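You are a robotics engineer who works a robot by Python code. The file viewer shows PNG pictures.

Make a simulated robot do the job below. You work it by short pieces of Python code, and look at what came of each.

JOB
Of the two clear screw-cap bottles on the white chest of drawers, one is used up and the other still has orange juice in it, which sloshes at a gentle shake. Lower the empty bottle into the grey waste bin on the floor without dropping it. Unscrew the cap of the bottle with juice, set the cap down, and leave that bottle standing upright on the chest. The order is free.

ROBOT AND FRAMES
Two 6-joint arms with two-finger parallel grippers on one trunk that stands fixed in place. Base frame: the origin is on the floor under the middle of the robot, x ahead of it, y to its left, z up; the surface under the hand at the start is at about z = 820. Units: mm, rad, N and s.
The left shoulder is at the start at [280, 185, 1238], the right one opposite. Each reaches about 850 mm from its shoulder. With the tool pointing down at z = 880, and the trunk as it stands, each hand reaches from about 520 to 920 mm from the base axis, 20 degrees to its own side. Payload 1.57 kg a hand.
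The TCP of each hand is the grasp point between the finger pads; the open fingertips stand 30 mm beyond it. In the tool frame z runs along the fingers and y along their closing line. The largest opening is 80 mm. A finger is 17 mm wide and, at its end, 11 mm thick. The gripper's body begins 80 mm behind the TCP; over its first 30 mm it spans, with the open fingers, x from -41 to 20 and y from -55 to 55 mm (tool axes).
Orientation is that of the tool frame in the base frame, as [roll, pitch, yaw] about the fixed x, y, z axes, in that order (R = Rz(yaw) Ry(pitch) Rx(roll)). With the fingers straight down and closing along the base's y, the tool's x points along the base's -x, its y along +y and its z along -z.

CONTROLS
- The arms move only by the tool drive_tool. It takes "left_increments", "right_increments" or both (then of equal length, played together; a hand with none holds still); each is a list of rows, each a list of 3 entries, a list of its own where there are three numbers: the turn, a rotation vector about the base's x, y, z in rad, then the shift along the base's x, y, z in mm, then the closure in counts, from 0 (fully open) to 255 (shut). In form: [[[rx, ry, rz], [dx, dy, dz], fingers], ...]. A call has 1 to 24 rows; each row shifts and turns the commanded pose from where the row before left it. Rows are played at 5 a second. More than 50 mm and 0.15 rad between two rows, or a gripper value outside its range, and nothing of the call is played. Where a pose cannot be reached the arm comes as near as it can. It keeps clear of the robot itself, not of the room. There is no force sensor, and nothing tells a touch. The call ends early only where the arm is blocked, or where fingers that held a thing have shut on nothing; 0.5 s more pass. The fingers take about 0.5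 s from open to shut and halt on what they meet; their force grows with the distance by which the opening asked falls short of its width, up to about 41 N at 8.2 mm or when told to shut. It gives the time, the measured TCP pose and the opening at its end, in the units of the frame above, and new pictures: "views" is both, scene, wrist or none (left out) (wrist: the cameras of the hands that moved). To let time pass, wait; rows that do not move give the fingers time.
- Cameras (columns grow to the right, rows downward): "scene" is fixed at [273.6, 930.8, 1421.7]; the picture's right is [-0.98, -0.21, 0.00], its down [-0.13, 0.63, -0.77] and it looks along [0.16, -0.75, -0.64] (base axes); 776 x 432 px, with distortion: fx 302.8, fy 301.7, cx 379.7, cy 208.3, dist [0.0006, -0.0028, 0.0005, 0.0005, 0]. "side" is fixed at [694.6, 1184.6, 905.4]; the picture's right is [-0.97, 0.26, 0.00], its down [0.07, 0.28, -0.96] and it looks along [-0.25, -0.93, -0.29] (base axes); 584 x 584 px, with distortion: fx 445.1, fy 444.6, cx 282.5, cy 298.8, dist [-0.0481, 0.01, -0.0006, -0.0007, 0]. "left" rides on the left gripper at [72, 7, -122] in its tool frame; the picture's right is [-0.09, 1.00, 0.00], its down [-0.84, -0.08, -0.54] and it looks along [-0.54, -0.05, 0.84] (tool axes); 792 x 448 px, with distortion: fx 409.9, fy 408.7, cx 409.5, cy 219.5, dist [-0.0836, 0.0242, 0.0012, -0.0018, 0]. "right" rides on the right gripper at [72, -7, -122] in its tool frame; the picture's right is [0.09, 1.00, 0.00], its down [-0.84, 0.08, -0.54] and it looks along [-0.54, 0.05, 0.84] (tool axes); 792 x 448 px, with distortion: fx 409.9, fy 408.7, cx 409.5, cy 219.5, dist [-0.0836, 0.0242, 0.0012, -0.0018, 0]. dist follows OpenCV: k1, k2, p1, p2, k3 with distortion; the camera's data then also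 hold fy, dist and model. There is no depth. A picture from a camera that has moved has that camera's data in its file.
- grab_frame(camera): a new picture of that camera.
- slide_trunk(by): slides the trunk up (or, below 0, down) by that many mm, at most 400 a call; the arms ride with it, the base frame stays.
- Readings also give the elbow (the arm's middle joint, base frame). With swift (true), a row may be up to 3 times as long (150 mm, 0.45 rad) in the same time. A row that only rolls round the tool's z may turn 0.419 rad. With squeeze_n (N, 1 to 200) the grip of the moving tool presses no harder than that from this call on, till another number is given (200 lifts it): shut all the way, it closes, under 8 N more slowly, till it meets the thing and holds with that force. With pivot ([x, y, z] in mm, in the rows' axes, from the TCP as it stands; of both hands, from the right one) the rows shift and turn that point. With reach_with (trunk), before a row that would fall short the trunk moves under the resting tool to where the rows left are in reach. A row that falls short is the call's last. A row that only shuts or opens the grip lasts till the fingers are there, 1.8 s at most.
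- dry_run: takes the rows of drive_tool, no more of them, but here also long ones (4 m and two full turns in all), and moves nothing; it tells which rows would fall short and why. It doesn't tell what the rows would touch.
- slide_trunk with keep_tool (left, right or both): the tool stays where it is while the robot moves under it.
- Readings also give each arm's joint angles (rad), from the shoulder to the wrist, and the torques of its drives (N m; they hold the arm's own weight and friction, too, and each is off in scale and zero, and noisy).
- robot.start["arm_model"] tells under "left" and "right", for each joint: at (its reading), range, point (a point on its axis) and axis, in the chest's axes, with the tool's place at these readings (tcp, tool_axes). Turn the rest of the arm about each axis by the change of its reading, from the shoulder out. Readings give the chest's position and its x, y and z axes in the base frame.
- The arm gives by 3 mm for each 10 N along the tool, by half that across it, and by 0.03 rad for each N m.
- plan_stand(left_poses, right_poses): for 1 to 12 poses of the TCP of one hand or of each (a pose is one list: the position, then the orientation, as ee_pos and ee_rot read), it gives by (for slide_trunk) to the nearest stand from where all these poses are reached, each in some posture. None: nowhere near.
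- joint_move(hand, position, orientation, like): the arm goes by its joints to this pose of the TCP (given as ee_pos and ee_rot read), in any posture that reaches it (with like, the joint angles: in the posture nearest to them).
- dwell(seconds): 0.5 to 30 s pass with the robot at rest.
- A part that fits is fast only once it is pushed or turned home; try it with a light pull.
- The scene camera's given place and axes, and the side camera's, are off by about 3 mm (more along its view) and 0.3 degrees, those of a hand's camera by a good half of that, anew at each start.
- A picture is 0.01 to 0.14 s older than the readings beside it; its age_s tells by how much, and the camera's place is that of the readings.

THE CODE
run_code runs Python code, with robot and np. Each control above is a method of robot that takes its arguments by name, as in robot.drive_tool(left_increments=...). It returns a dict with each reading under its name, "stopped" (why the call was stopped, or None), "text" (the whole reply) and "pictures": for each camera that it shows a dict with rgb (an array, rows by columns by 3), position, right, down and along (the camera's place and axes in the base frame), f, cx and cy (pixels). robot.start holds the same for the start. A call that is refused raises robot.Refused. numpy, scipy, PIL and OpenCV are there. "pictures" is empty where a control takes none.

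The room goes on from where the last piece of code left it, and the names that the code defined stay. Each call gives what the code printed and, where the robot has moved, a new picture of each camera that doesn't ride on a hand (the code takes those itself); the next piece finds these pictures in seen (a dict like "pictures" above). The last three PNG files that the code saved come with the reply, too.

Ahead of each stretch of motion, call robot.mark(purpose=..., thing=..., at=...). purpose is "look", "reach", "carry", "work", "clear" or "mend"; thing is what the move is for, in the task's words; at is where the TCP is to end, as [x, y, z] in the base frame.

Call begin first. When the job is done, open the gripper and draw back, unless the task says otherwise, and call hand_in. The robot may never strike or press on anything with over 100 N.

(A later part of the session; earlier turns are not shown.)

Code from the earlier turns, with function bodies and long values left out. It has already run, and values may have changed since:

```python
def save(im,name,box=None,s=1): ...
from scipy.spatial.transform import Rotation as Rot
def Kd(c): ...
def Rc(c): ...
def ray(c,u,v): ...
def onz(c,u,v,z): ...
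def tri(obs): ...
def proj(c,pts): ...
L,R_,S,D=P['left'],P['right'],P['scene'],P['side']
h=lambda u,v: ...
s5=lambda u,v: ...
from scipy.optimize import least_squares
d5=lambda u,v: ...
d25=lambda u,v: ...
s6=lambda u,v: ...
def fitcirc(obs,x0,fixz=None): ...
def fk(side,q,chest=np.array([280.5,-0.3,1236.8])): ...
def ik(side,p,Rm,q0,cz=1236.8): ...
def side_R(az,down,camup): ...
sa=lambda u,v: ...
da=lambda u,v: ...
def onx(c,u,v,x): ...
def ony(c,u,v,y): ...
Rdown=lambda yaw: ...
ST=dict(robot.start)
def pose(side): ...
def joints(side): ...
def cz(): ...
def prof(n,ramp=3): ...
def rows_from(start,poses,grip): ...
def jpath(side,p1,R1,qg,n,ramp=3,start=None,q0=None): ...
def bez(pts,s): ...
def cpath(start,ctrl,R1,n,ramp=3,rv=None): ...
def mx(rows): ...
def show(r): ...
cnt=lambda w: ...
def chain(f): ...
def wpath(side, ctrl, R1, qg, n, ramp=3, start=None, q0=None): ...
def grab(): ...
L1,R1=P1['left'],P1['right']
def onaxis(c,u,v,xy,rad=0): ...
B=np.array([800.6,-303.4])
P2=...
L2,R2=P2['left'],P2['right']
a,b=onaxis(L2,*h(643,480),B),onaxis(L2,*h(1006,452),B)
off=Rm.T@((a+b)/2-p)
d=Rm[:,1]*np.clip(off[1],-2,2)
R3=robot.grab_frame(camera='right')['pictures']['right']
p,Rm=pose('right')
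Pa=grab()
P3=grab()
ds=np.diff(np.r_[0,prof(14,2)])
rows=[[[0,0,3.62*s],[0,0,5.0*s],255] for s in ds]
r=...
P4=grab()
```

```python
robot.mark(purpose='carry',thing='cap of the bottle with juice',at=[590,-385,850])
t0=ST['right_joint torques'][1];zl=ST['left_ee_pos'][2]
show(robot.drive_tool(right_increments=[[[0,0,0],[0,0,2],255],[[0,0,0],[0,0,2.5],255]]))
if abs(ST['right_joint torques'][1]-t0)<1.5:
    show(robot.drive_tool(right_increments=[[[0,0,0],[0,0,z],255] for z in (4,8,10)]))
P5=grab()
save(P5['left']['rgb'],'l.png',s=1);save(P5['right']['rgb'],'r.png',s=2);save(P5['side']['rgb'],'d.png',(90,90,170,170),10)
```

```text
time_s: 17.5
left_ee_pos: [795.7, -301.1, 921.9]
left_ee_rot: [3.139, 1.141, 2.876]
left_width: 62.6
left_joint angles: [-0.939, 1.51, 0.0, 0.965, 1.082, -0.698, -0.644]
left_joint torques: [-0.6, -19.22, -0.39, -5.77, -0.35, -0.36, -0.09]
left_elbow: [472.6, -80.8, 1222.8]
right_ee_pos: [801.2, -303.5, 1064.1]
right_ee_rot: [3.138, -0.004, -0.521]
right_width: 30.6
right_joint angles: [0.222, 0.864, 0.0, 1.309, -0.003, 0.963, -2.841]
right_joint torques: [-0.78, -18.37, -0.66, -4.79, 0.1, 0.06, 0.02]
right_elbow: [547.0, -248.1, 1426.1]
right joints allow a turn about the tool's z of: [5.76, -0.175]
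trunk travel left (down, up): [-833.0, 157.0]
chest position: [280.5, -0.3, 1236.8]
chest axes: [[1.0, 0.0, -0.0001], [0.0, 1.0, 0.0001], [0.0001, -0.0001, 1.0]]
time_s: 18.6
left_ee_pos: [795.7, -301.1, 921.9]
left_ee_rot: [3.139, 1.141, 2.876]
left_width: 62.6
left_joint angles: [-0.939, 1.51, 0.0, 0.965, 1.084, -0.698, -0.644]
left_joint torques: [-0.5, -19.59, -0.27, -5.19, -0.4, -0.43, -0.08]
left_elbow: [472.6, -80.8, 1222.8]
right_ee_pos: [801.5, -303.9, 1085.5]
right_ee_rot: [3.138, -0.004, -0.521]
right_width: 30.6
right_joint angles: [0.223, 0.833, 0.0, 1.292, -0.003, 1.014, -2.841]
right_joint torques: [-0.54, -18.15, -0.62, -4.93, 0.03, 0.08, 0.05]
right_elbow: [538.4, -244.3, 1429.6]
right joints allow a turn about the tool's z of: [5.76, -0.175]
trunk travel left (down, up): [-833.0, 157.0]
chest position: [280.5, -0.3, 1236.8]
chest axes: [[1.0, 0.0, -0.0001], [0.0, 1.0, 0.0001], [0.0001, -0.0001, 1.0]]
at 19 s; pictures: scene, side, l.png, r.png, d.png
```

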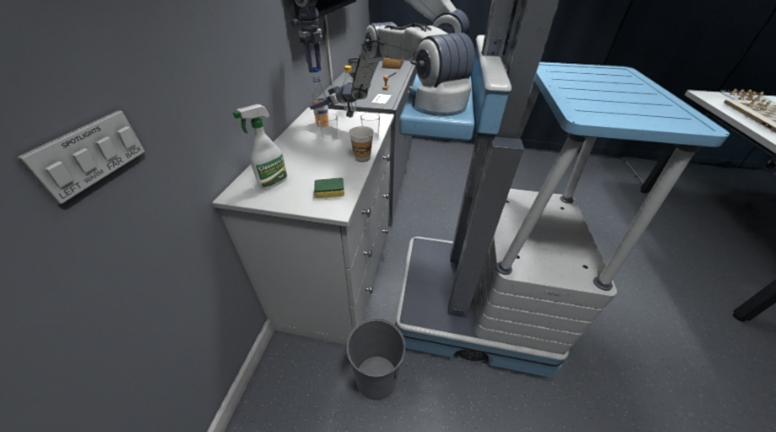

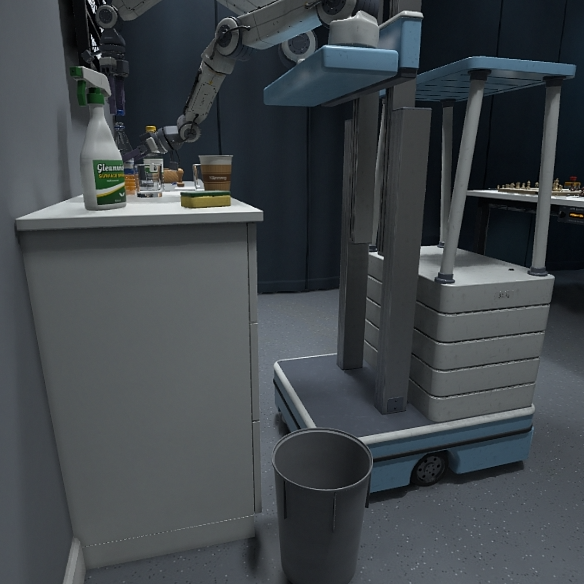

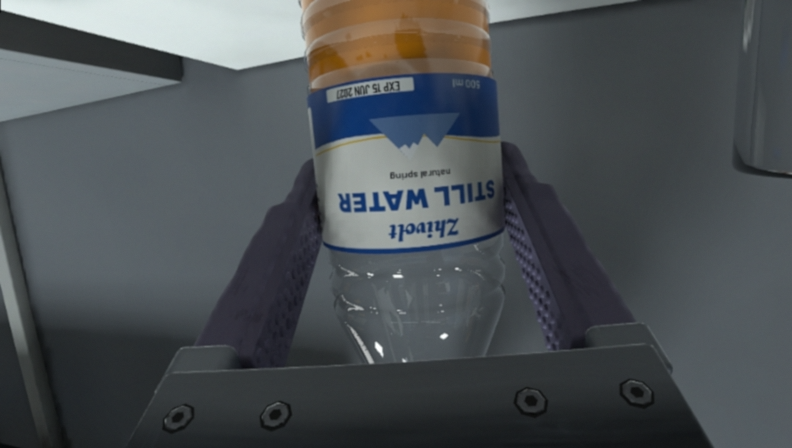

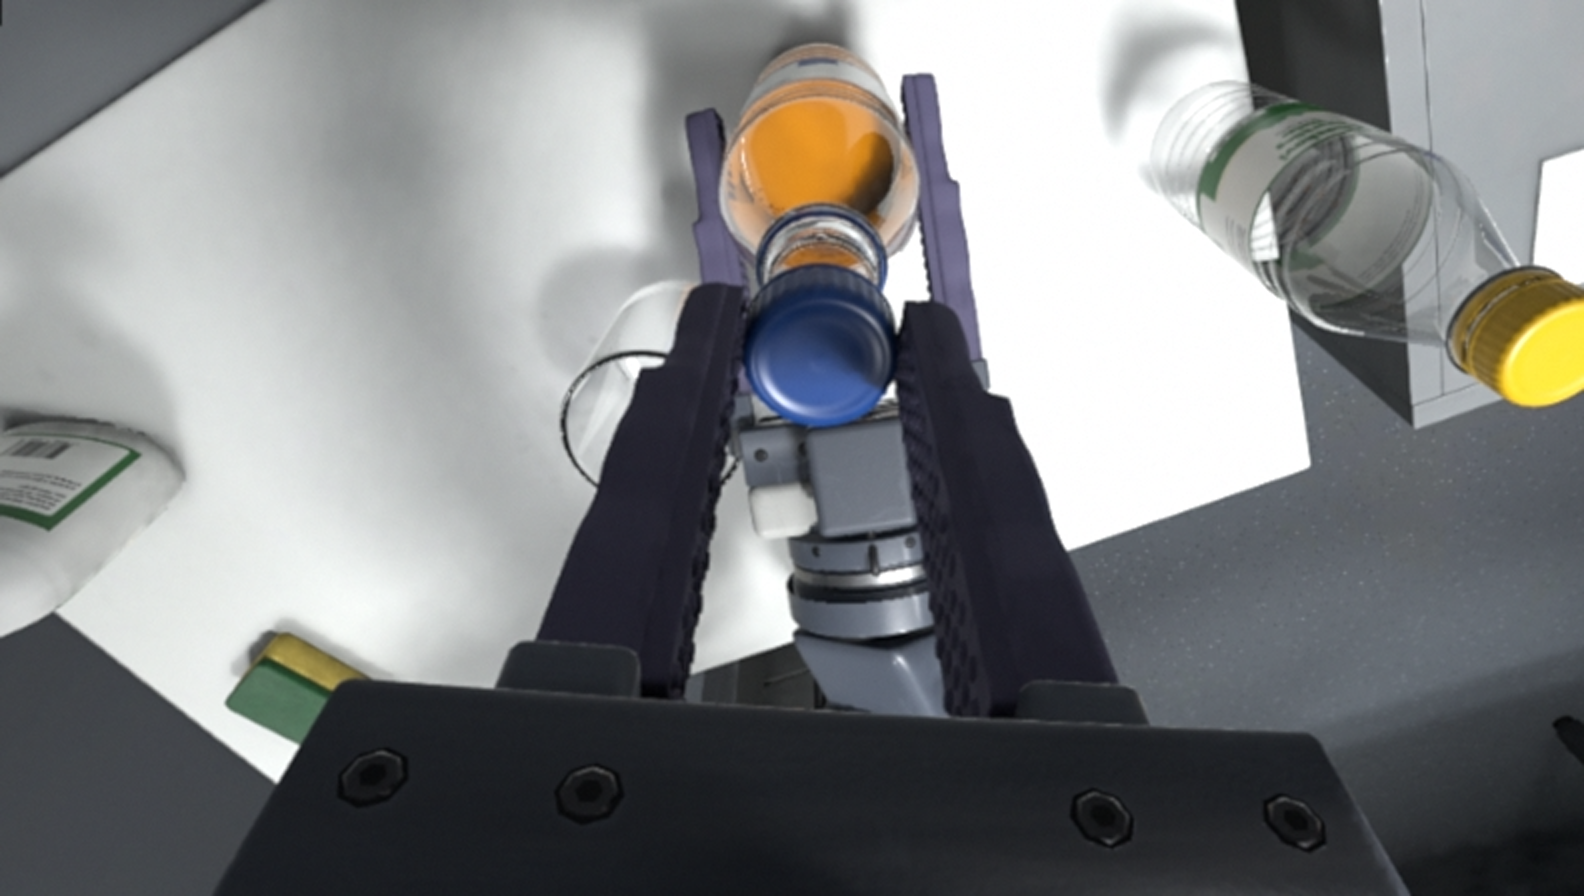

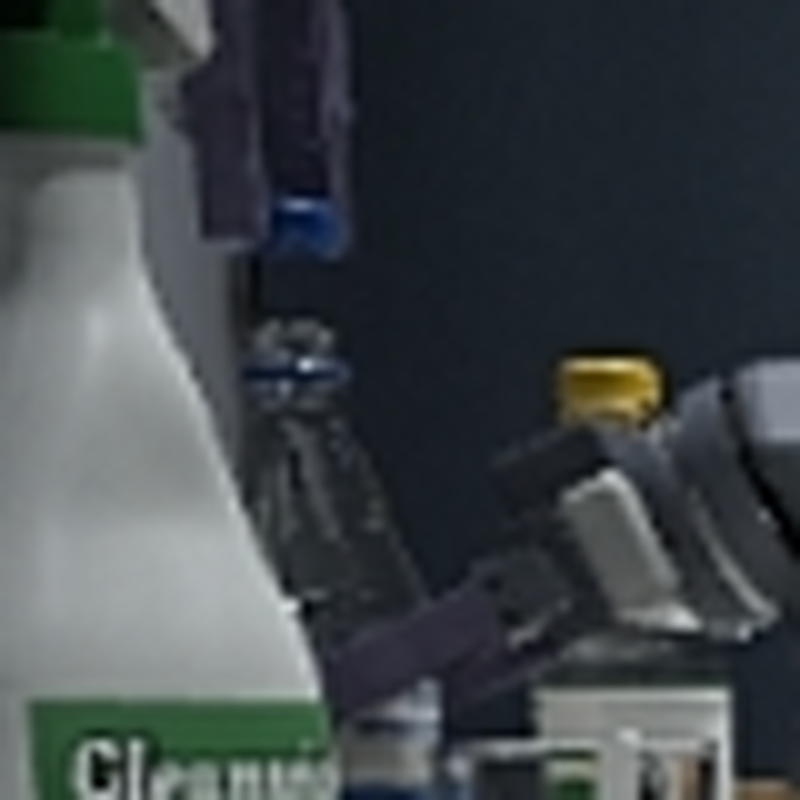

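```python
E=np.array([711.4,-465.2]);H=np.array([660,-200.])
for az in (-33,-10,10,25):
    Rg=side_R(az,25,0)
    for g in ([.7,1.3,0,1.5,1,-.8,.5],[.7,1.3,0,1.5,-2,.8,-2]):
        q,e=ik('right',np.r_[E,910]-6*Rg[:,2],Rg,g);print('grasp',az,q,round(e,1))
for az in (40,50,60):
    Rg=side_R(az,25,0)
    for g in ([.7,.5,0,2.2,1.5,-1,1],[.7,.5,0,2.2,-1.6,1,-2]):
      for c in (1236.8,1036,837):
        q,e=ik('right',np.r_[H,1055]-6*Rg[:,2],Rg,g,c);g=q;print('hand',az,c,q,round(e,1),fk('right',q,np.array([280.5,0,c]))[2][3].round())
print(ik('right',np.array([595,-390,850]),Rdown(-33),[.5,1,0,1.5,0,.5,0]))
print(ik('left',np.r_[H,1197],Rdown(-45),[-.5,1,0,1.5,0,.5,0]))
print('chest z by hand cameras', tri([(P5['right'],*h(1310,465)),(P4['right'],*h(1333,491)),(S,*s5(968,368))]), tri([(L2,*h(470,138)),(R_,*h(584,527)),(P3['right'],614/1.5-.17,(1088-672)/1.5-.17),(L1,*h(540,17))]))
print('yellow',tri([(L1,*h(176,536)),(R1,*h(1250,538)),(R2,*h(1358,712)),(P3['right'],108/1.5,(1128-672)/1.5)]))
```

```text
grasp -33 [ 0.576  1.269  0.     2.061 -0.    -1.323  0.   ] 0.0
grasp -33 [ 0.426  1.294  0.     2.056 -2.862  1.367 -3.002] 42.3
grasp -10 [ 0.825  1.268  0.     1.97  -0.627 -1.212 -0.062] 0.0
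grasp -10 [ 0.372  1.332  0.     2.069 -2.862  1.464 -3.002] 114.6
grasp 10 [ 0.953  1.288  0.     1.76  -1.169 -1.096  0.095] 0.0
grasp 10 [ 0.323  1.365  0.     2.082 -2.862  1.551 -3.002] 178.6
grasp 25 [ 0.991  1.336  0.     1.533 -1.558 -1.113  0.301] 0.0
grasp 25 [ 0.285  1.392  0.     2.094 -2.862  1.618 -3.002] 226.6
hand 40 1236.8 [0.597 0.789 0.    2.468 1.91  1.178 3.002] 4.9 [ 494. -330. 1443.]
hand 40 1036 [0.629 0.379 0.    2.566 1.87  1.333 3.002] 94.7 [ 405. -276. 1328.]
hand 40 837 [-0.135 -0.314  0.     2.     2.862 -0.441  3.002] 142.6 [ 213. -194. 1161.]
hand 40 1236.8 [ 0.596  0.725  0.     2.379  1.744  1.082 -3.002] 24.1 [ 483. -322. 1459.]
hand 40 1036 [ 0.598  0.071  0.     2.412  1.497  1.065 -2.402] 0.0 [ 329. -218. 1361.]
hand 40 837 [ 0.598 -0.192  0.     1.931  1.164  1.252 -1.611] 0.0 [ 257. -169. 1166.]
hand 50 1236.8 [0.624 0.818 0.    2.386 1.735 1.168 3.002] 17.7 [ 495. -339. 1436.]
hand 50 1036 [0.652 0.369 0.    2.566 1.764 1.34  3.002] 97.4 [ 401. -277. 1330.]
hand 50 837 [-0.167 -0.314  0.     2.012  2.862 -0.429  3.002] 167.1 [ 214. -196. 1161.]
hand 50 1236.8 [ 0.616  0.772  0.     2.288  1.571  1.113 -3.002] 11.7 [ 488. -332. 1448.]
hand 50 1036 [ 0.62   0.162  0.     2.289  1.337  1.191 -2.388] 0.0 [ 352. -236. 1355.]
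hand 50 837 [ 0.62  -0.083  0.     1.826  1.15   1.429 -1.695] 0.0 [ 287. -190. 1168.]
hand 60 1236.8 [0.633 0.845 0.    2.304 1.579 1.171 3.002] 31.4 [ 498. -344. 1429.]
hand 60 1036 [0.668 0.377 0.    2.531 1.643 1.352 3.002] 105.9 [ 401. -280. 1329.]
hand 60 837 [0.625 0.069 0.    2.504 1.817 1.509 3.002] 203.9 [ 328. -219. 1162.]
hand 60 1236.8 [ 0.619  0.814  0.     2.193  1.414  1.151 -2.994] 0.0 [ 495. -338. 1437.]
hand 60 1036 [ 0.619  0.252  0.     2.157  1.203  1.312 -2.381] 0.0 [ 375. -253. 1345.]
hand 60 837 [ 0.619  0.027  0.     1.706  1.125  1.588 -1.758] 0.0 [ 316. -211. 1165.]
(array([ 0.577,  1.08 ,  0.   ,  1.946,  0.   ,  0.115, -0.001]), np.float64(7.719478314250372e-14))
(array([-0.792,  0.744,  0.   ,  1.059,  0.   ,  1.338,  0.007]), np.float64(2.7850187459226705e-13))
chest z by hand cameras (array([ 510.5, -485.9,  829.6]), [2.2, 3.7, 6.0]) (array([ 942.9, -487. ,  820.8]), [1.5, 2.5, 1.0, 0.9])
yellow (array([ 711.3, -465.8, 1033.7]), [1.8, 1.1, 2.0, 1.8])
at 19 s; pictures: none, as the robot has not moved
```

```python
from scipy.interpolate import CubicSpline,PchipInterpolator
def spath(side,wps,n,start=None,q0=None):
    # wps: (t,pos,R or None,guess)
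    p0,R0=start or pose(side);ch=np.array([280.5,-.3,cz()])
    q,e=ik(side,p0,R0,joints(side) if q0 is None else q0,cz())
    ts=[0];ps=[p0];tq=[0];qs=[q]
    for t,p,Rm,g in wps:
        ts.append(t);ps.append(np.array(p,float))
        if Rm is not None:
            q,e=ik(side,np.array(p,float),Rm,q if g is None else g,cz());tq.append(t);qs.append(q);print(side,t,q,round(e,1))
    ext=lambda t,v:PchipInterpolator([-1]+t+[t[-1]+1],[v[0]]+v+[v[-1]])
    sp,sq=ext(ts,ps),ext(tq,qs);F=[];Q=[]
    for t in range(1,n+1):
        t=min(t,ts[-1]);q=sq(t).copy();p=sp(t)
        def f(x):
            qq=q.copy();qq[[0,1,3]]=x;return fk(side,qq,ch)[0]-p
        q[[0,1,3]]=least_squares(f,q[[0,1,3]]).x;F.append(fk(side,q,ch));Q.append(q)
    return [(f[0],Rot.from_matrix(f[1]).as_matrix()) for f in F],F,Q
def box(xs,ys,zs,st=10):
    g=[np.linspace(a,b,max(2,int(abs(b-a)/st)+1)) for a,b in (xs,ys,zs)]
    return np.stack(np.meshgrid(*g),-1).reshape(-1,3)
def cloud(f,w=80):
    hp=[box((-8.5,8.5),(s*w/2,s*(w/2+13)),(-80,30)) for s in (-1,1)]+[box((-41,20),(-55,55),(-150,-80),20),box((58,98),(-28,28),(-150,-112),20)]
    pts=f[0]+np.vstack(hp)@f[1].T;rad=np.zeros(len(pts))
    a=np.vstack([np.linspace(f[0]-160*f[1][:,2],f[2][5],4),np.linspace(f[2][5],f[2][3],10),np.linspace(f[2][3],f[2][1],10)])
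    return np.vstack([pts,a]),np.r_[rad,[40]*4,[55]*20]
OB={'juice':[(801,-303.5,33,955),(801,-303.5,25,985),(801,-303.5,17,1036)],'empty':[(711.4,-465.2,33,955),(711.4,-465.2,25,985),(711.4,-465.2,17,1036)],'g1':[(724.5,-191,40,909)],'g2':[(554,-231,40,909)],'cup':[(546,-52,46,937)],'spray':[(800,160,75,1095)]}
def clear(c):
    pts,rad=c;o={}
    for k,cs in OB.items():
        o[k]=int(min((np.hypot(np.maximum(0,np.hypot(pts[:,0]-x,pts[:,1]-y)-r),np.maximum(0,pts[:,2]-z))-rad).min() for x,y,r,z in cs))
    return {k:v for k,v in o.items() if v<60}
def between(a,b): return int((np.linalg.norm(a[0][:,None]-b[0][None],axis=2)-a[1][:,None]-b[1][None]).min())
p0,R0=pose('left');u=np.array([R0[0,2],R0[1,2],0]);u/=np.linalg.norm(u)
pl,Fl,Ql=spath('left',[(3,p0-22*u+[0,0,32],R0,None),(7,p0-90*u+[0,0,90],R0,None),(13,[655,-170,1115],None,None),(23,[630,-60,1262],Rdown(-40),[-.6,.5,0,1.3,0,1.3,0])],23)
pr0,Rr0=pose('right')
tr=[0,5,12,18,23];xr=[pr0,pr0+[-8,-6,4],[720,-352,1092],[618,-386,1040],[595,-390,930]]
spr=PchipInterpolator([-1]+tr+[28,29],[pr0]+xr+[[595,-390,853]]*2)
yaw=PchipInterpolator([-1,0,3,21,25,26],[2.62,2.62,2.42,0.25,0,0])
pr=[(spr(t),Rdown(np.degrees(yaw(min(t,25))))) for t in range(1,29)]
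q=joints('right')
for i,(p,Rm) in enumerate(pr):
    q,e=ik('right',p,Rm,q);fr=fk('right',q);fl=Fl[min(i,22)];cl,cr=cloud(fl),cloud(fr,31)
    print(i+1,fl[0].round(),p.round(),between(cl,cr),clear(cl),clear(cr),round(e))
```

```text
left 3 [-0.964  1.361  0.     1.193  1.036 -0.75  -0.553] 0.0
left 7 [-1.057  1.108  0.     1.578  1.031 -0.857 -0.429] 0.0
left 23 [-0.611  0.322  0.     1.543  0.     1.277 -0.088] 0.0
1 [ 792. -300.  927.] [ 801. -304. 1086.] 66 {'juice': 6, 'g1': 30, 'g2': 31} {'juice': 19} 0
2 [ 784. -298.  940.] [ 800. -305. 1087.] 55 {'juice': 6, 'g1': 37, 'g2': 23} {'juice': 20} 0
3 [ 774. -295.  954.] [ 798. -306. 1088.] 45 {'juice': 6, 'g1': 48, 'g2': 22} {'juice': 21} 0
4 [ 761. -292.  967.] [ 796. -308. 1089.] 36 {'juice': 10, 'g1': 57, 'g2': 31} {'juice': 22} 0
5 [ 743. -289.  981.] [ 794. -310. 1090.] 24 {'juice': 21, 'g2': 32} {'juice': 23} 0
6 [ 724. -284.  996.] [ 789. -313. 1090.] 15 {'juice': 38, 'g2': 44} {'juice': 24} 0
7 [ 709. -278. 1012.] [ 782. -318. 1091.] 9 {'juice': 55} {'juice': 24} 0
8 [ 697. -267. 1028.] [ 772. -324. 1091.] 10 {} {'juice': 24} 0
9 [ 686. -250. 1045.] [ 760. -331. 1091.] 19 {} {'juice': 25} 0
10 [ 676. -229. 1063.] [ 747. -338. 1092.] 35 {} {'juice': 32} 0
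11 [ 667. -207. 1081.] [ 733. -346. 1092.] 57 {} {'juice': 44} 0
12 [ 660. -187. 1098.] [ 720. -352. 1092.] 81 {} {'juice': 58} 0
13 [ 655. -170. 1115.] [ 704. -358. 1090.] 92 {} {} 0
14 [ 651. -156. 1132.] [ 685. -365. 1084.] 94 {} {} 0
15 [ 647. -141. 1151.] [ 665. -372. 1075.] 105 {} {'empty': 58} 0
16 [ 644. -126. 1170.] [ 645. -379. 1065.] 125 {} {} 0
17 [ 640. -111. 1190.] [ 629. -383. 1053.] 145 {} {} 0
18 [ 637.  -98. 1208.] [ 618. -386. 1040.] 164 {} {} 0
19 [ 635.  -85. 1226.] [ 611. -387. 1023.] 175 {} {} 0
20 [ 633.  -75. 1240.] [ 605. -388. 1001.] 178 {} {} 0
21 [ 631.  -67. 1252.] [ 600. -389.  976.] 180 {} {'empty': 53} 0
22 [ 630.  -62. 1259.] [ 596. -390.  951.] 181 {} {'empty': 54} 0
23 [ 630.  -60. 1262.] [ 595. -390.  930.] 182 {} {'empty': 55} 0
24 [ 630.  -60. 1262.] [ 595. -390.  910.] 181 {} {'empty': 52} 0
25 [ 630.  -60. 1262.] [ 595. -390.  890.] 181 {} {'empty': 47} 0
26 [ 630.  -60. 1262.] [ 595. -390.  871.] 181 {} {'empty': 45} 0
27 [ 630.  -60. 1262.] [ 595. -390.  858.] 181 {} {'empty': 45} 0
28 [ 630.  -60. 1262.] [ 595. -390.  853.] 181 {} {'empty': 45} 0
at 19 s; pictures: none, as the robot has not moved
```

```python
pl,Fl,Ql=spath('left',[(3,p0-22*u+[0,0,34],R0,None),(7,p0-98*u+[0,0,84],R0,None),(13,[650,-170,1100],None,None),(23,[630,-60,1262],Rdown(-40),[-.6,.5,0,1.3,0,1.3,0])],23)
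xr=[pr0,pr0+[-5,-8,26],[725,-356,1112],[618,-386,1045],[595,-390,930]]
spr=PchipInterpolator([-1]+tr+[24],[pr0]+xr+[xr[-1]])
yaw=PchipInterpolator([0,1,21,23,24],[2.62,2.55,0.15,0,0])
pr=[(spr(t),Rdown(np.degrees(yaw(t)))) for t in range(1,24)]
q=joints('right');bmin=999
for i,(p,Rm) in enumerate(pr):
    q,e=ik('right',p,Rm,q);cl,cr=cloud(Fl[i]),cloud(fk('right',q),31);bmin=min(bmin,between(cl,cr))
    if i<9: print(between(cl,cr),clear(cl),clear(cr))
Z=[0,0,0]
rl=rows_from(pose('left'),pl,0);rr=rows_from(pose('right'),pr,255);print(mx(rl),mx(rr),bmin)
t=robot.dry_run(left_increments=rl,right_increments=rr)['text'];print(t)
if t.startswith('every') and bmin>28 and mx(rr)[0]<=.15:
    robot.mark(purpose='clear',thing='bottle with juice',at=[630,-60,1262])
    robot.drive_tool(left_increments=[[Z,Z,0]])
    robot.mark(purpose='carry',thing='cap of the bottle with juice',at=[595,-390,851])
    show(robot.drive_tool(left_increments=rl,right_increments=rr))
    P6=grab()
    save(P6['left']['rgb'],'l.png',s=2);save(P6['right']['rgb'],'r.png',s=2);save(P6['scene']['rgb'],'s.png',(200,0,440,220),4)
```

```text
left 3 [-0.964  1.356  0.     1.198  1.037 -0.749 -0.554] 0.0
left 7 [-1.069  1.115  0.     1.597  1.026 -0.875 -0.404] 0.0
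left 23 [-0.611  0.322  0.     1.543  0.     1.277 -0.088] 0.0
66 {'juice': 6, 'g1': 30, 'g2': 31} {'juice': 22}
55 {'juice': 6, 'g1': 37, 'g2': 23} {'juice': 28}
46 {'juice': 6, 'g1': 49, 'g2': 23} {'juice': 36}
37 {'juice': 11, 'g1': 57, 'g2': 31} {'juice': 42}
24 {'juice': 23, 'g2': 30} {'juice': 45}
14 {'juice': 42, 'g2': 40} {'juice': 45}
8 {'juice': 59, 'g2': 54} {'juice': 45}
10 {} {'juice': 45}
19 {} {'juice': 46}
(np.float64(0.113), np.float64(28.0)) (np.float64(0.138), np.float64(30.8)) 8
every row is in reach
at 19 s; pictures: scene, side
```

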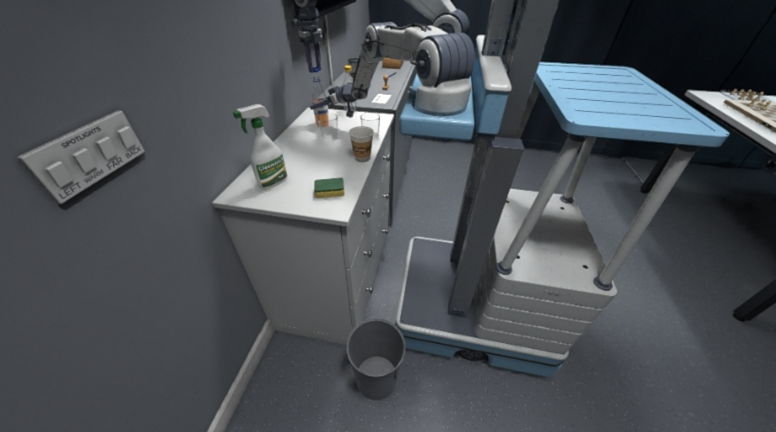

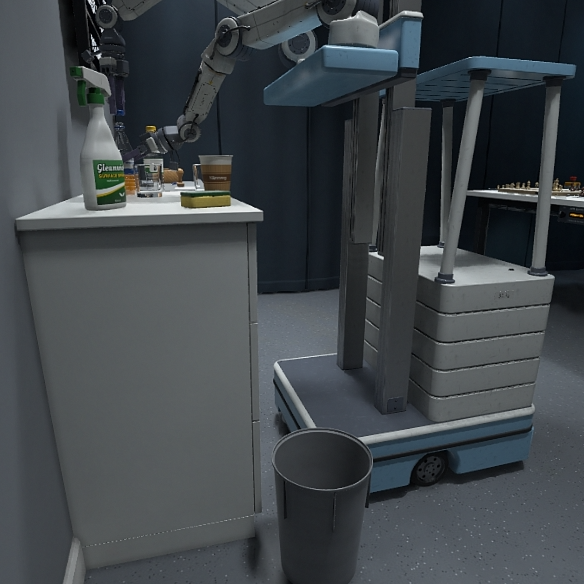

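```python
def aroundB(az,d,z): return [801-d*np.cos(np.radians(az)),-303-d*np.sin(np.radians(az)),z]
pl,Fl,Ql=spath('left',[(3,aroundB(-18,26,958),side_R(-18,25,0),None),(7,aroundB(-36,100,1015),side_R(-36,29,0),None),(13,[660,-150,1115],None,None),(22,[630,-60,1262],Rdown(-40),[-.6,.5,0,1.3,0,1.3,0])],23)
xr=[pr0,pr0+[-12,-9,6],[715,-354,1095],[618,-386,1040],[595,-390,930]]
spr=PchipInterpolator([-1]+tr+[24],[pr0]+xr+[xr[-1]])
pr=[(spr(t),Rdown(np.degrees(yaw(t)))) for t in range(1,24)]
q=joints('right');bmin=999;omin=999
for i,(p,Rm) in enumerate(pr):
    q,e=ik('right',p,Rm,q);cl,cr=cloud(Fl[i]),cloud(fk('right',q),31);bmin=min(bmin,between(cl,cr));omin=min([omin]+list(clear(cl).values()))
    if i<12: print(between(cl,cr),clear(cl),clear(cr))
rl=rows_from(pose('left'),pl,0);rr=rows_from(pose('right'),pr,255);print(mx(rl),mx(rr),bmin,omin)
t=robot.dry_run(left_increments=rl,right_increments=rr)['text'];print(t)
if t.startswith('every') and bmin>28 and omin>=5 and mx(rr)[0]<=.15:
    robot.mark(purpose='clear',thing='bottle with juice',at=[630,-60,1262])
    robot.drive_tool(left_increments=[[Z,Z,0]])
    robot.mark(purpose='carry',thing='cap of the bottle with juice',at=[595,-390,851])
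    show(robot.drive_tool(left_increments=rl,right_increments=rr))
    P6=grab()
    save(P6['left']['rgb'],'l.png',s=2);save(P6['right']['rgb'],'r.png',s=2);save(P6['scene']['rgb'],'s.png',(200,0,440,220),4)
```

```text
left 3 [-0.944  1.334  0.     1.239  0.94  -0.722 -0.5  ] 0.0
left 7 [-0.84   0.986  0.     1.83   0.274 -0.748 -0.099] 0.0
left 22 [-0.611  0.322  0.     1.543  0.     1.277 -0.088] 0.0
66 {'juice': 6, 'g1': 30, 'g2': 31} {'juice': 20}
56 {'juice': 6, 'g1': 35, 'g2': 24} {'juice': 21}
49 {'juice': 6, 'g1': 43, 'g2': 27} {'juice': 22}
49 {'juice': 8, 'g1': 49, 'g2': 37} {'juice': 24}
53 {'juice': 21, 'g2': 40} {'juice': 25}
66 {'juice': 39, 'g2': 57} {'juice': 26}
66 {'juice': 59} {'juice': 26}
65 {} {'juice': 27}
72 {} {'juice': 30}
86 {} {'juice': 39}
104 {} {'juice': 52}
120 {} {}
(np.float64(0.101), np.float64(26.5)) (np.float64(0.138), np.float64(29.9)) 49 6
every row is in reach
time_s: 24.4
left_ee_pos: [629.5, -61.4, 1262.4]
left_ee_rot: [3.141, -0.003, 2.446]
left_width: 79.7
left_joint angles: [-0.613, 0.328, 0.0, 1.538, 0.0, 1.278, -0.082]
left_joint torques: [-0.15, -11.26, -0.32, -6.68, -0.08, 0.14, -0.1]
left_elbow: [391.2, 105.9, 1538.0]
right_ee_pos: [594.7, -390.5, 930.0]
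right_ee_rot: [-3.14, -0.007, -3.14]
right_width: 30.6
right_joint angles: [0.576, 0.848, 0.0, 2.044, -0.016, 0.253, -0.564]
right_joint torques: [-0.31, -14.14, -0.57, -1.87, -0.07, -0.06, 0.08]
right_elbow: [505.8, -332.4, 1427.9]
left joints allow a turn about the tool's z of: [2.793, -2.967]
right joints allow a turn about the tool's z of: [3.491, -2.443]
trunk travel left (down, up): [-833.0, 157.0]
chest position: [280.5, -0.3, 1236.8]
chest axes: [[1.0, 0.0, -0.0001], [0.0, 1.0, 0.0001], [0.0001, -0.0001, 1.0]]
at 24 s; pictures: scene, side, l.png, r.png, s.png
```

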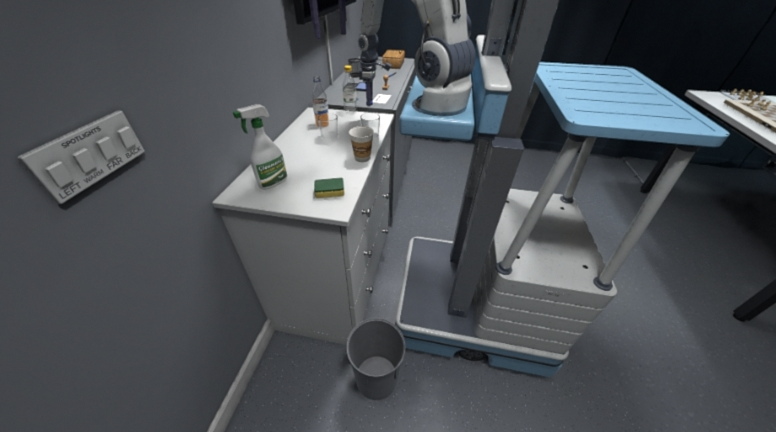

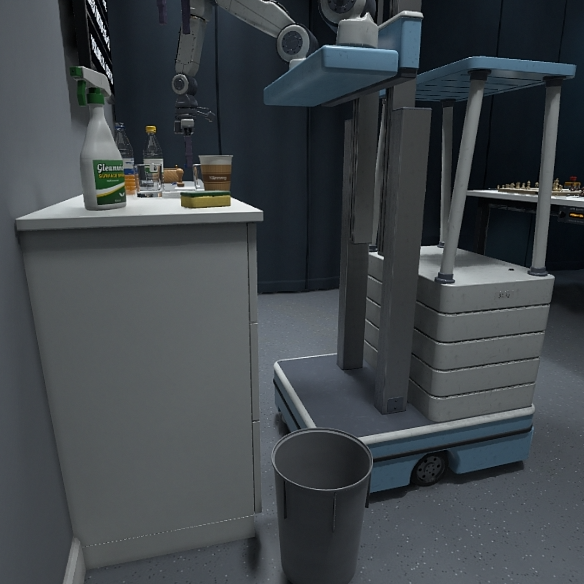

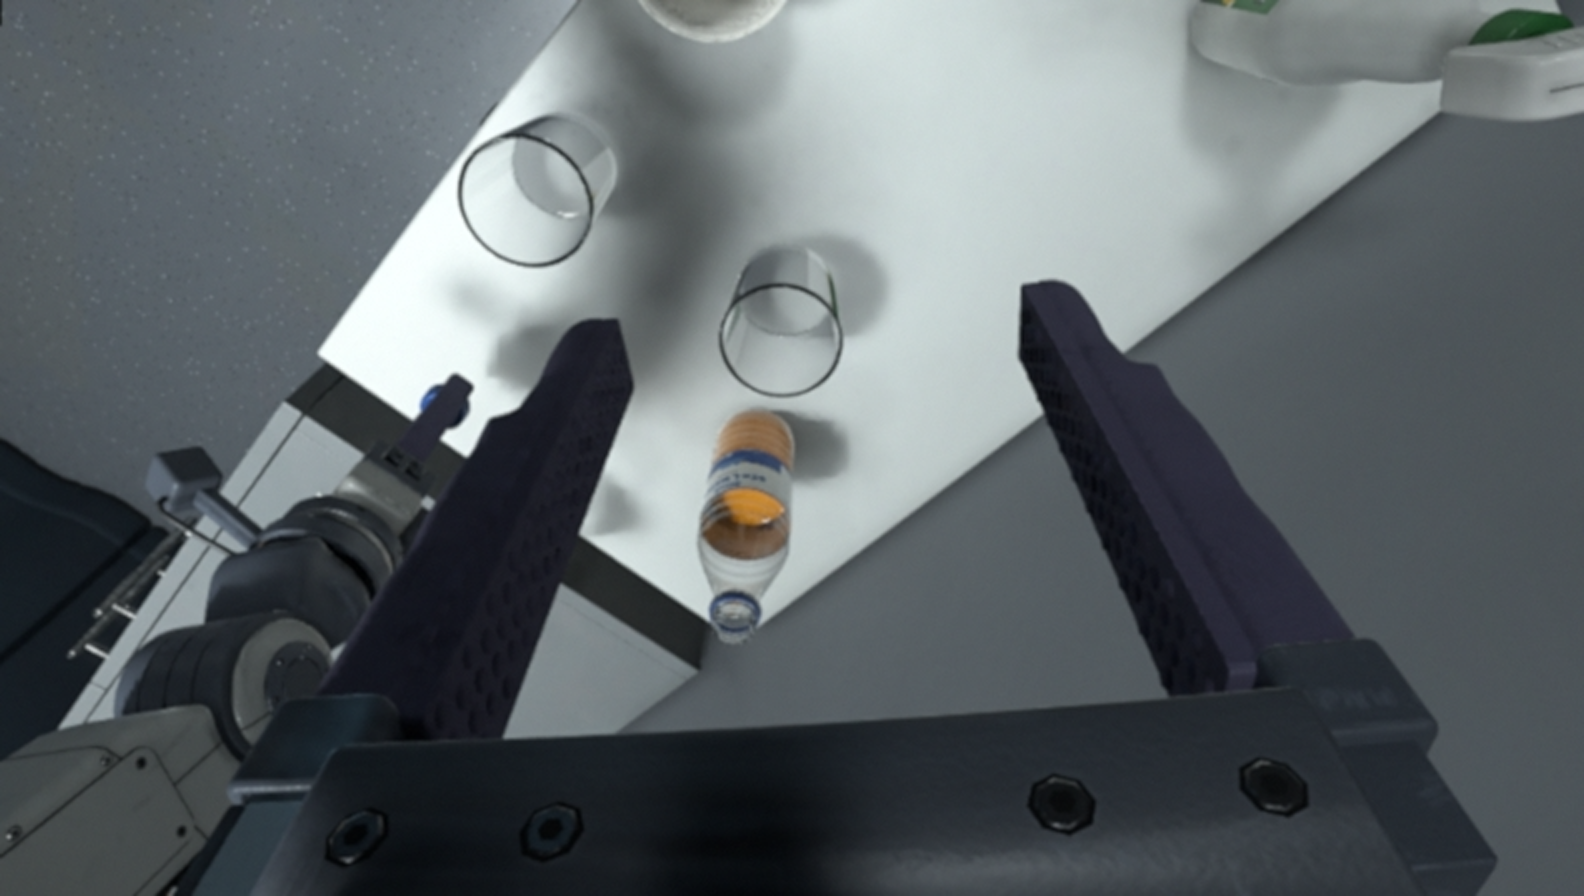

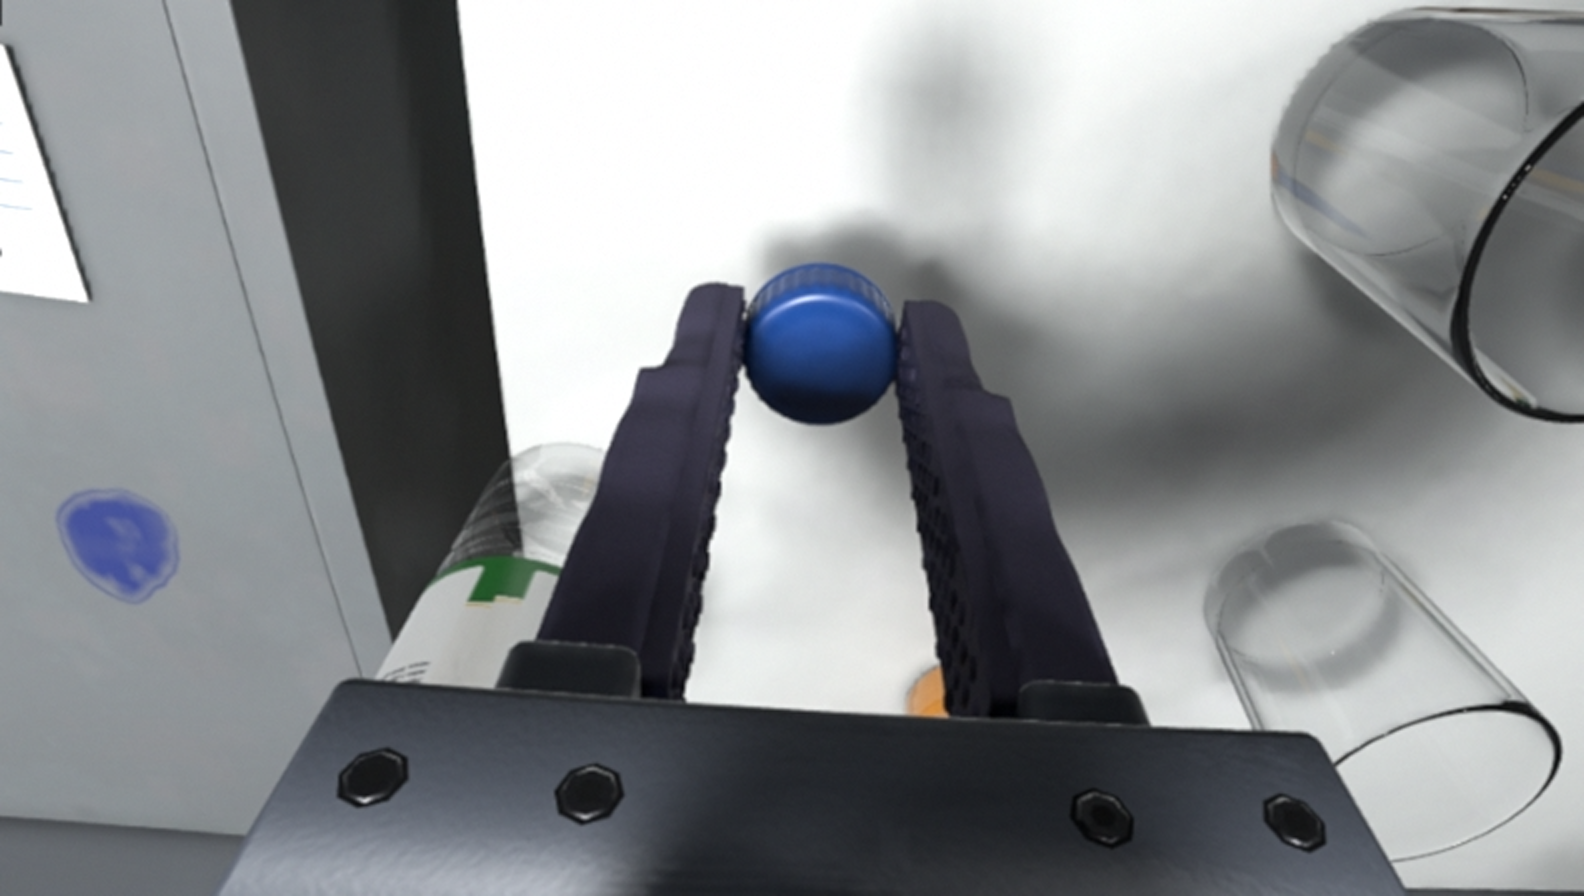

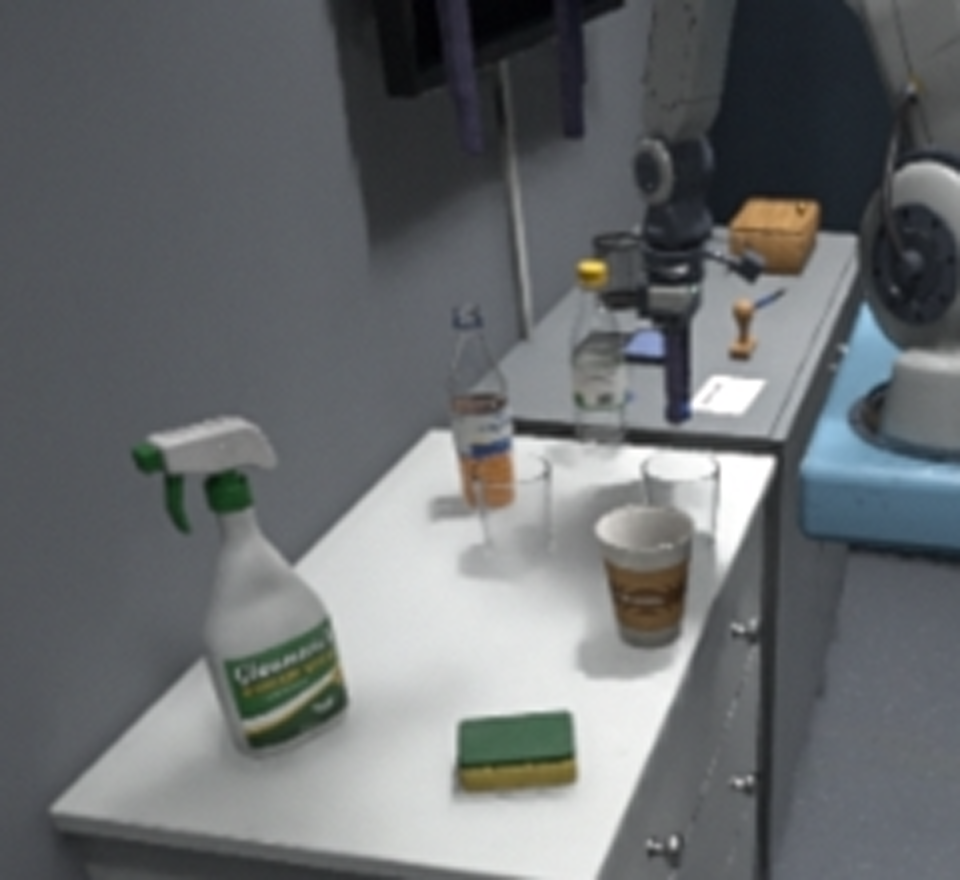

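```python
print('corner',tri([(P5['right'],*h(1310,465)),(P6['left'],*h(318,351))]))
show(robot.drive_tool(right_increments=[[Z,[0,0,-z],255] for z in (14,24,20,12,6,2.5,1.2)]))
P7=grab()
save(P7['left']['rgb'],'l.png',(120,90,320,250),5);save(P7['right']['rgb'],'r.png',(300,80,520,250),4)
```

```text
corner (array([ 496.6, -492.3,  813.6]), [1.7, 1.7])
time_s: 26.1
left_ee_pos: [629.6, -61.5, 1262.3]
left_ee_rot: [3.141, -0.003, 2.446]
left_width: 79.7
left_joint angles: [-0.613, 0.328, 0.0, 1.538, 0.0, 1.278, -0.082]
left_joint torques: [-0.18, -11.59, -0.37, -6.5, -0.09, 0.1, -0.07]
left_elbow: [391.2, 105.9, 1538.0]
right_ee_pos: [595.0, -389.9, 850.5]
right_ee_rot: [3.14, 0.001, 3.141]
right_width: 30.6
right_joint angles: [0.578, 1.082, 0.0, 1.944, 0.019, 0.115, -0.599]
right_joint torques: [-0.98, -15.17, -0.65, -1.14, -0.03, -0.05, 0.06]
right_elbow: [537.9, -356.2, 1361.5]
right joints allow a turn about the tool's z of: [3.665, -2.443]
trunk travel left (down, up): [-833.0, 157.0]
chest position: [280.5, -0.3, 1236.8]
chest axes: [[1.0, 0.0, -0.0001], [0.0, 1.0, 0.0001], [0.0001, -0.0001, 1.0]]
at 26 s; pictures: scene, side, l.png, r.png
```

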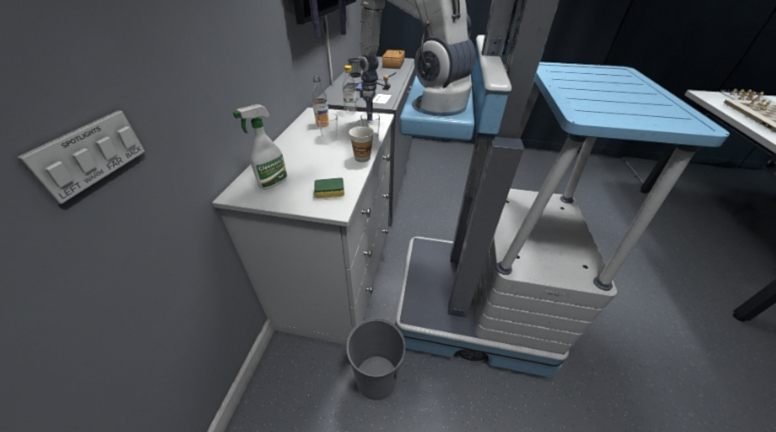

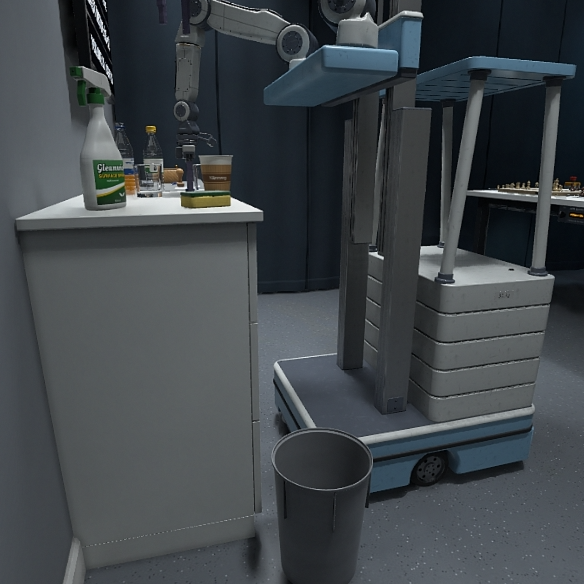

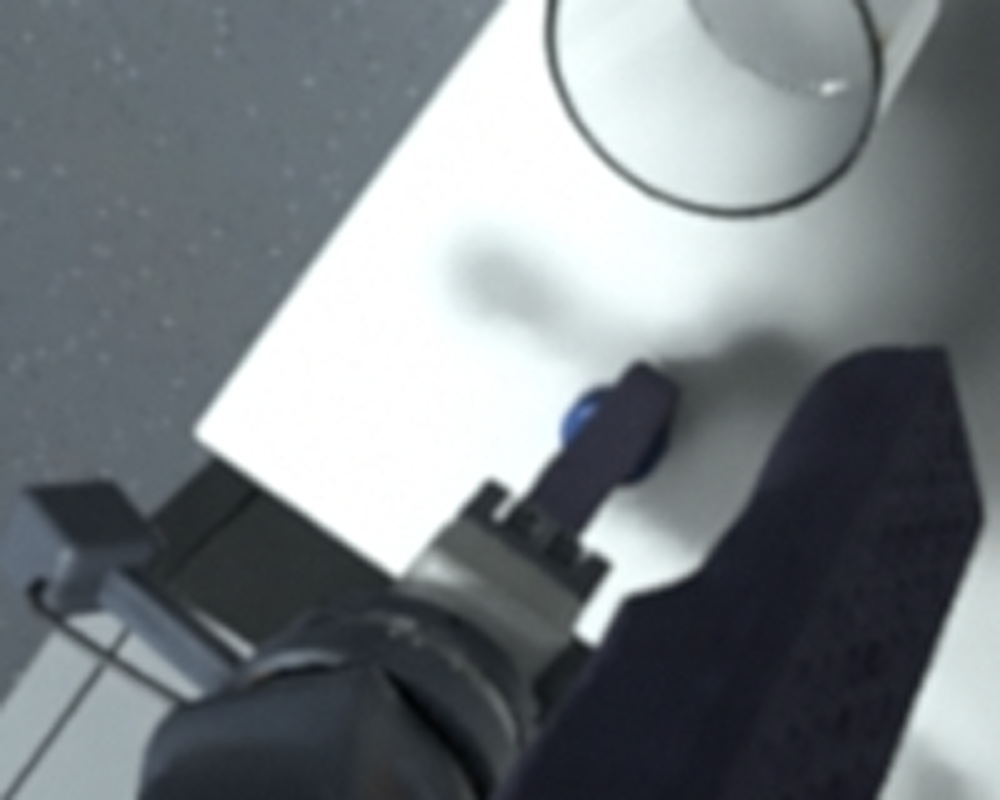

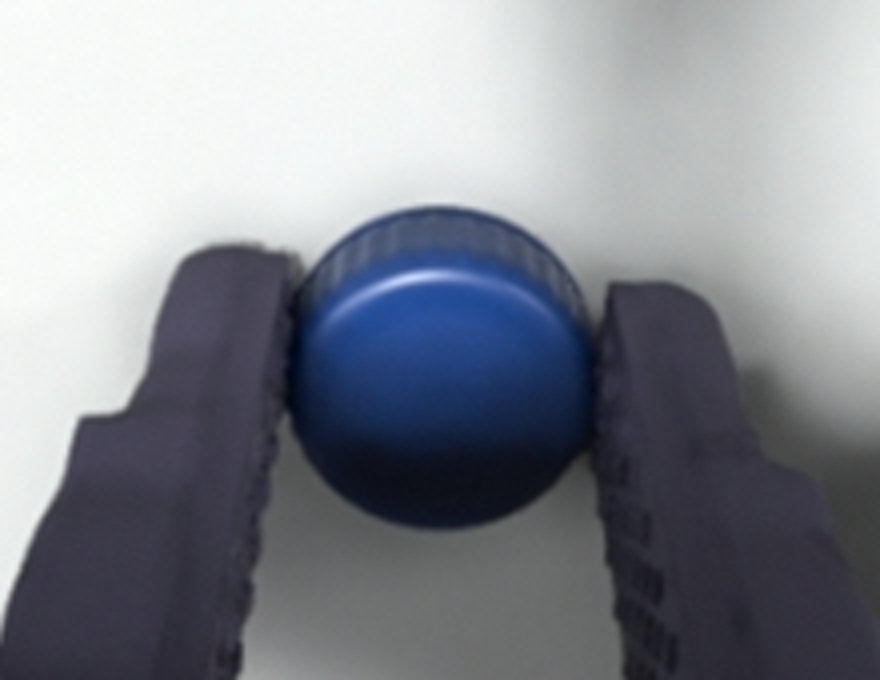

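```python
RG=side_R(0,25,0)
gr=np.r_[E,910]-4*RG[:,2]
p0,R0=pose('right');p0=p0+[0,0,-1.2]
pr,Fr,Qr=spath('right',[(3,p0+[0,-3,38],None,None),(13,gr-98*RG[:,2],RG,[.95,1.2,0,2,-1,-1.2,0])],13,start=(p0,R0))
for f in Fr: print(f[0].round(),f[1][:,2],clear(cloud(f)),round(cloud(f)[0][:,2].min()))
rr=rows_from((p0,R0),pr,np.r_[[cnt(50)]*2,np.linspace(cnt(50),0,8),[0]*3]);print(mx(rr))
t=robot.dry_run(right_increments=[[Z,[0,0,-1.2],255]]+rr)['text'];print(t)
if t.startswith('every') and mx(rr)[0]<=.15 and min(min([99]+list(clear(cloud(f)).values())) for f in Fr)>15:
    r=robot.drive_tool(right_increments=[[Z,[0,0,-1.2],255]]);print(r['right_joint torques'],r['right_ee_pos'])
    robot.mark(purpose='clear',thing='cap of the bottle with juice',at=[595,-393,887])
    robot.drive_tool(right_increments=[[Z,Z,cnt(50)]])
    robot.mark(purpose='reach',thing='empty bottle',at=gr.round().tolist())
    show(robot.drive_tool(right_increments=rr))
    P8=grab()
    save(P8['left']['rgb'],'l.png',s=2);save(P8['right']['rgb'],'r.png',s=2);save(P8['scene']['rgb'],'s.png',(200,0,440,220),4)
```

```text
right 13 [ 1.123  1.14   0.     2.132 -1.072 -1.194 -0.127] 0.0
[ 595. -390.  857.] [ 0.016 -0.011 -1.   ] {'empty': 46} 826
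[ 595. -391.  873.] [ 0.057 -0.04  -0.998] {'empty': 48} 841
[ 595. -393.  887.] [ 0.119 -0.069 -0.99 ] {'empty': 56} 852
[ 596. -396.  897.] [ 0.199 -0.09  -0.976] {} 860
[ 597. -402.  906.] [ 0.298 -0.099 -0.949] {'empty': 59} 868
[ 600. -411.  915.] [ 0.409 -0.096 -0.908] {'empty': 53} 877
[ 603. -421.  924.] [ 0.523 -0.085 -0.848] {'empty': 49} 887
[ 607. -431.  932.] [ 0.633 -0.068 -0.771] {'empty': 44} 897
[ 611. -441.  939.] [ 0.73  -0.051 -0.682] {'empty': 41} 908
[ 614. -451.  945.] [ 0.808 -0.033 -0.588] {'empty': 40} 918
[ 616. -458.  949.] [ 0.863 -0.017 -0.505] {'empty': 40} 921
[ 618. -463.  952.] [ 0.896 -0.005 -0.445] {'empty': 40} 914
[ 619. -465.  953.] [ 0.906 -0.    -0.423] {'empty': 40} 912
(np.float64(0.14), np.float64(16.3))
every row is in reach
[0.11, -14.48, -0.58, -0.57, 0.09, 0.06, 0.0] [594.6, -390.1, 850.2]
time_s: 30.4
left_ee_pos: [629.5, -61.5, 1262.3]
left_ee_rot: [3.141, -0.003, 2.446]
left_width: 79.7
left_joint angles: [-0.613, 0.328, 0.0, 1.538, 0.0, 1.278, -0.084]
left_joint torques: [-0.26, -11.62, -0.4, -6.39, -0.12, 0.11, -0.09]
left_elbow: [391.2, 105.9, 1538.0]
right_ee_pos: [618.9, -464.7, 952.6]
right_ee_rot: [3.139, 1.132, 3.138]
right_width: 79.4
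right_joint angles: [1.121, 1.141, 0.0, 2.133, -1.066, -1.192, -0.129]
right_joint torques: [-0.27, -14.64, -0.56, -0.35, 0.01, -0.98, 0.0]
right_elbow: [422.0, -467.0, 1347.7]
right joints allow a turn about the tool's z of: [3.142, -2.793]
trunk travel left (down, up): [-833.0, 157.0]
chest position: [280.5, -0.3, 1236.8]
chest axes: [[1.0, 0.0, -0.0001], [0.0, 1.0, 0.0001], [0.0001, -0.0001, 1.0]]
at 30 s; pictures: scene, side, l.png, r.png, s.png
```

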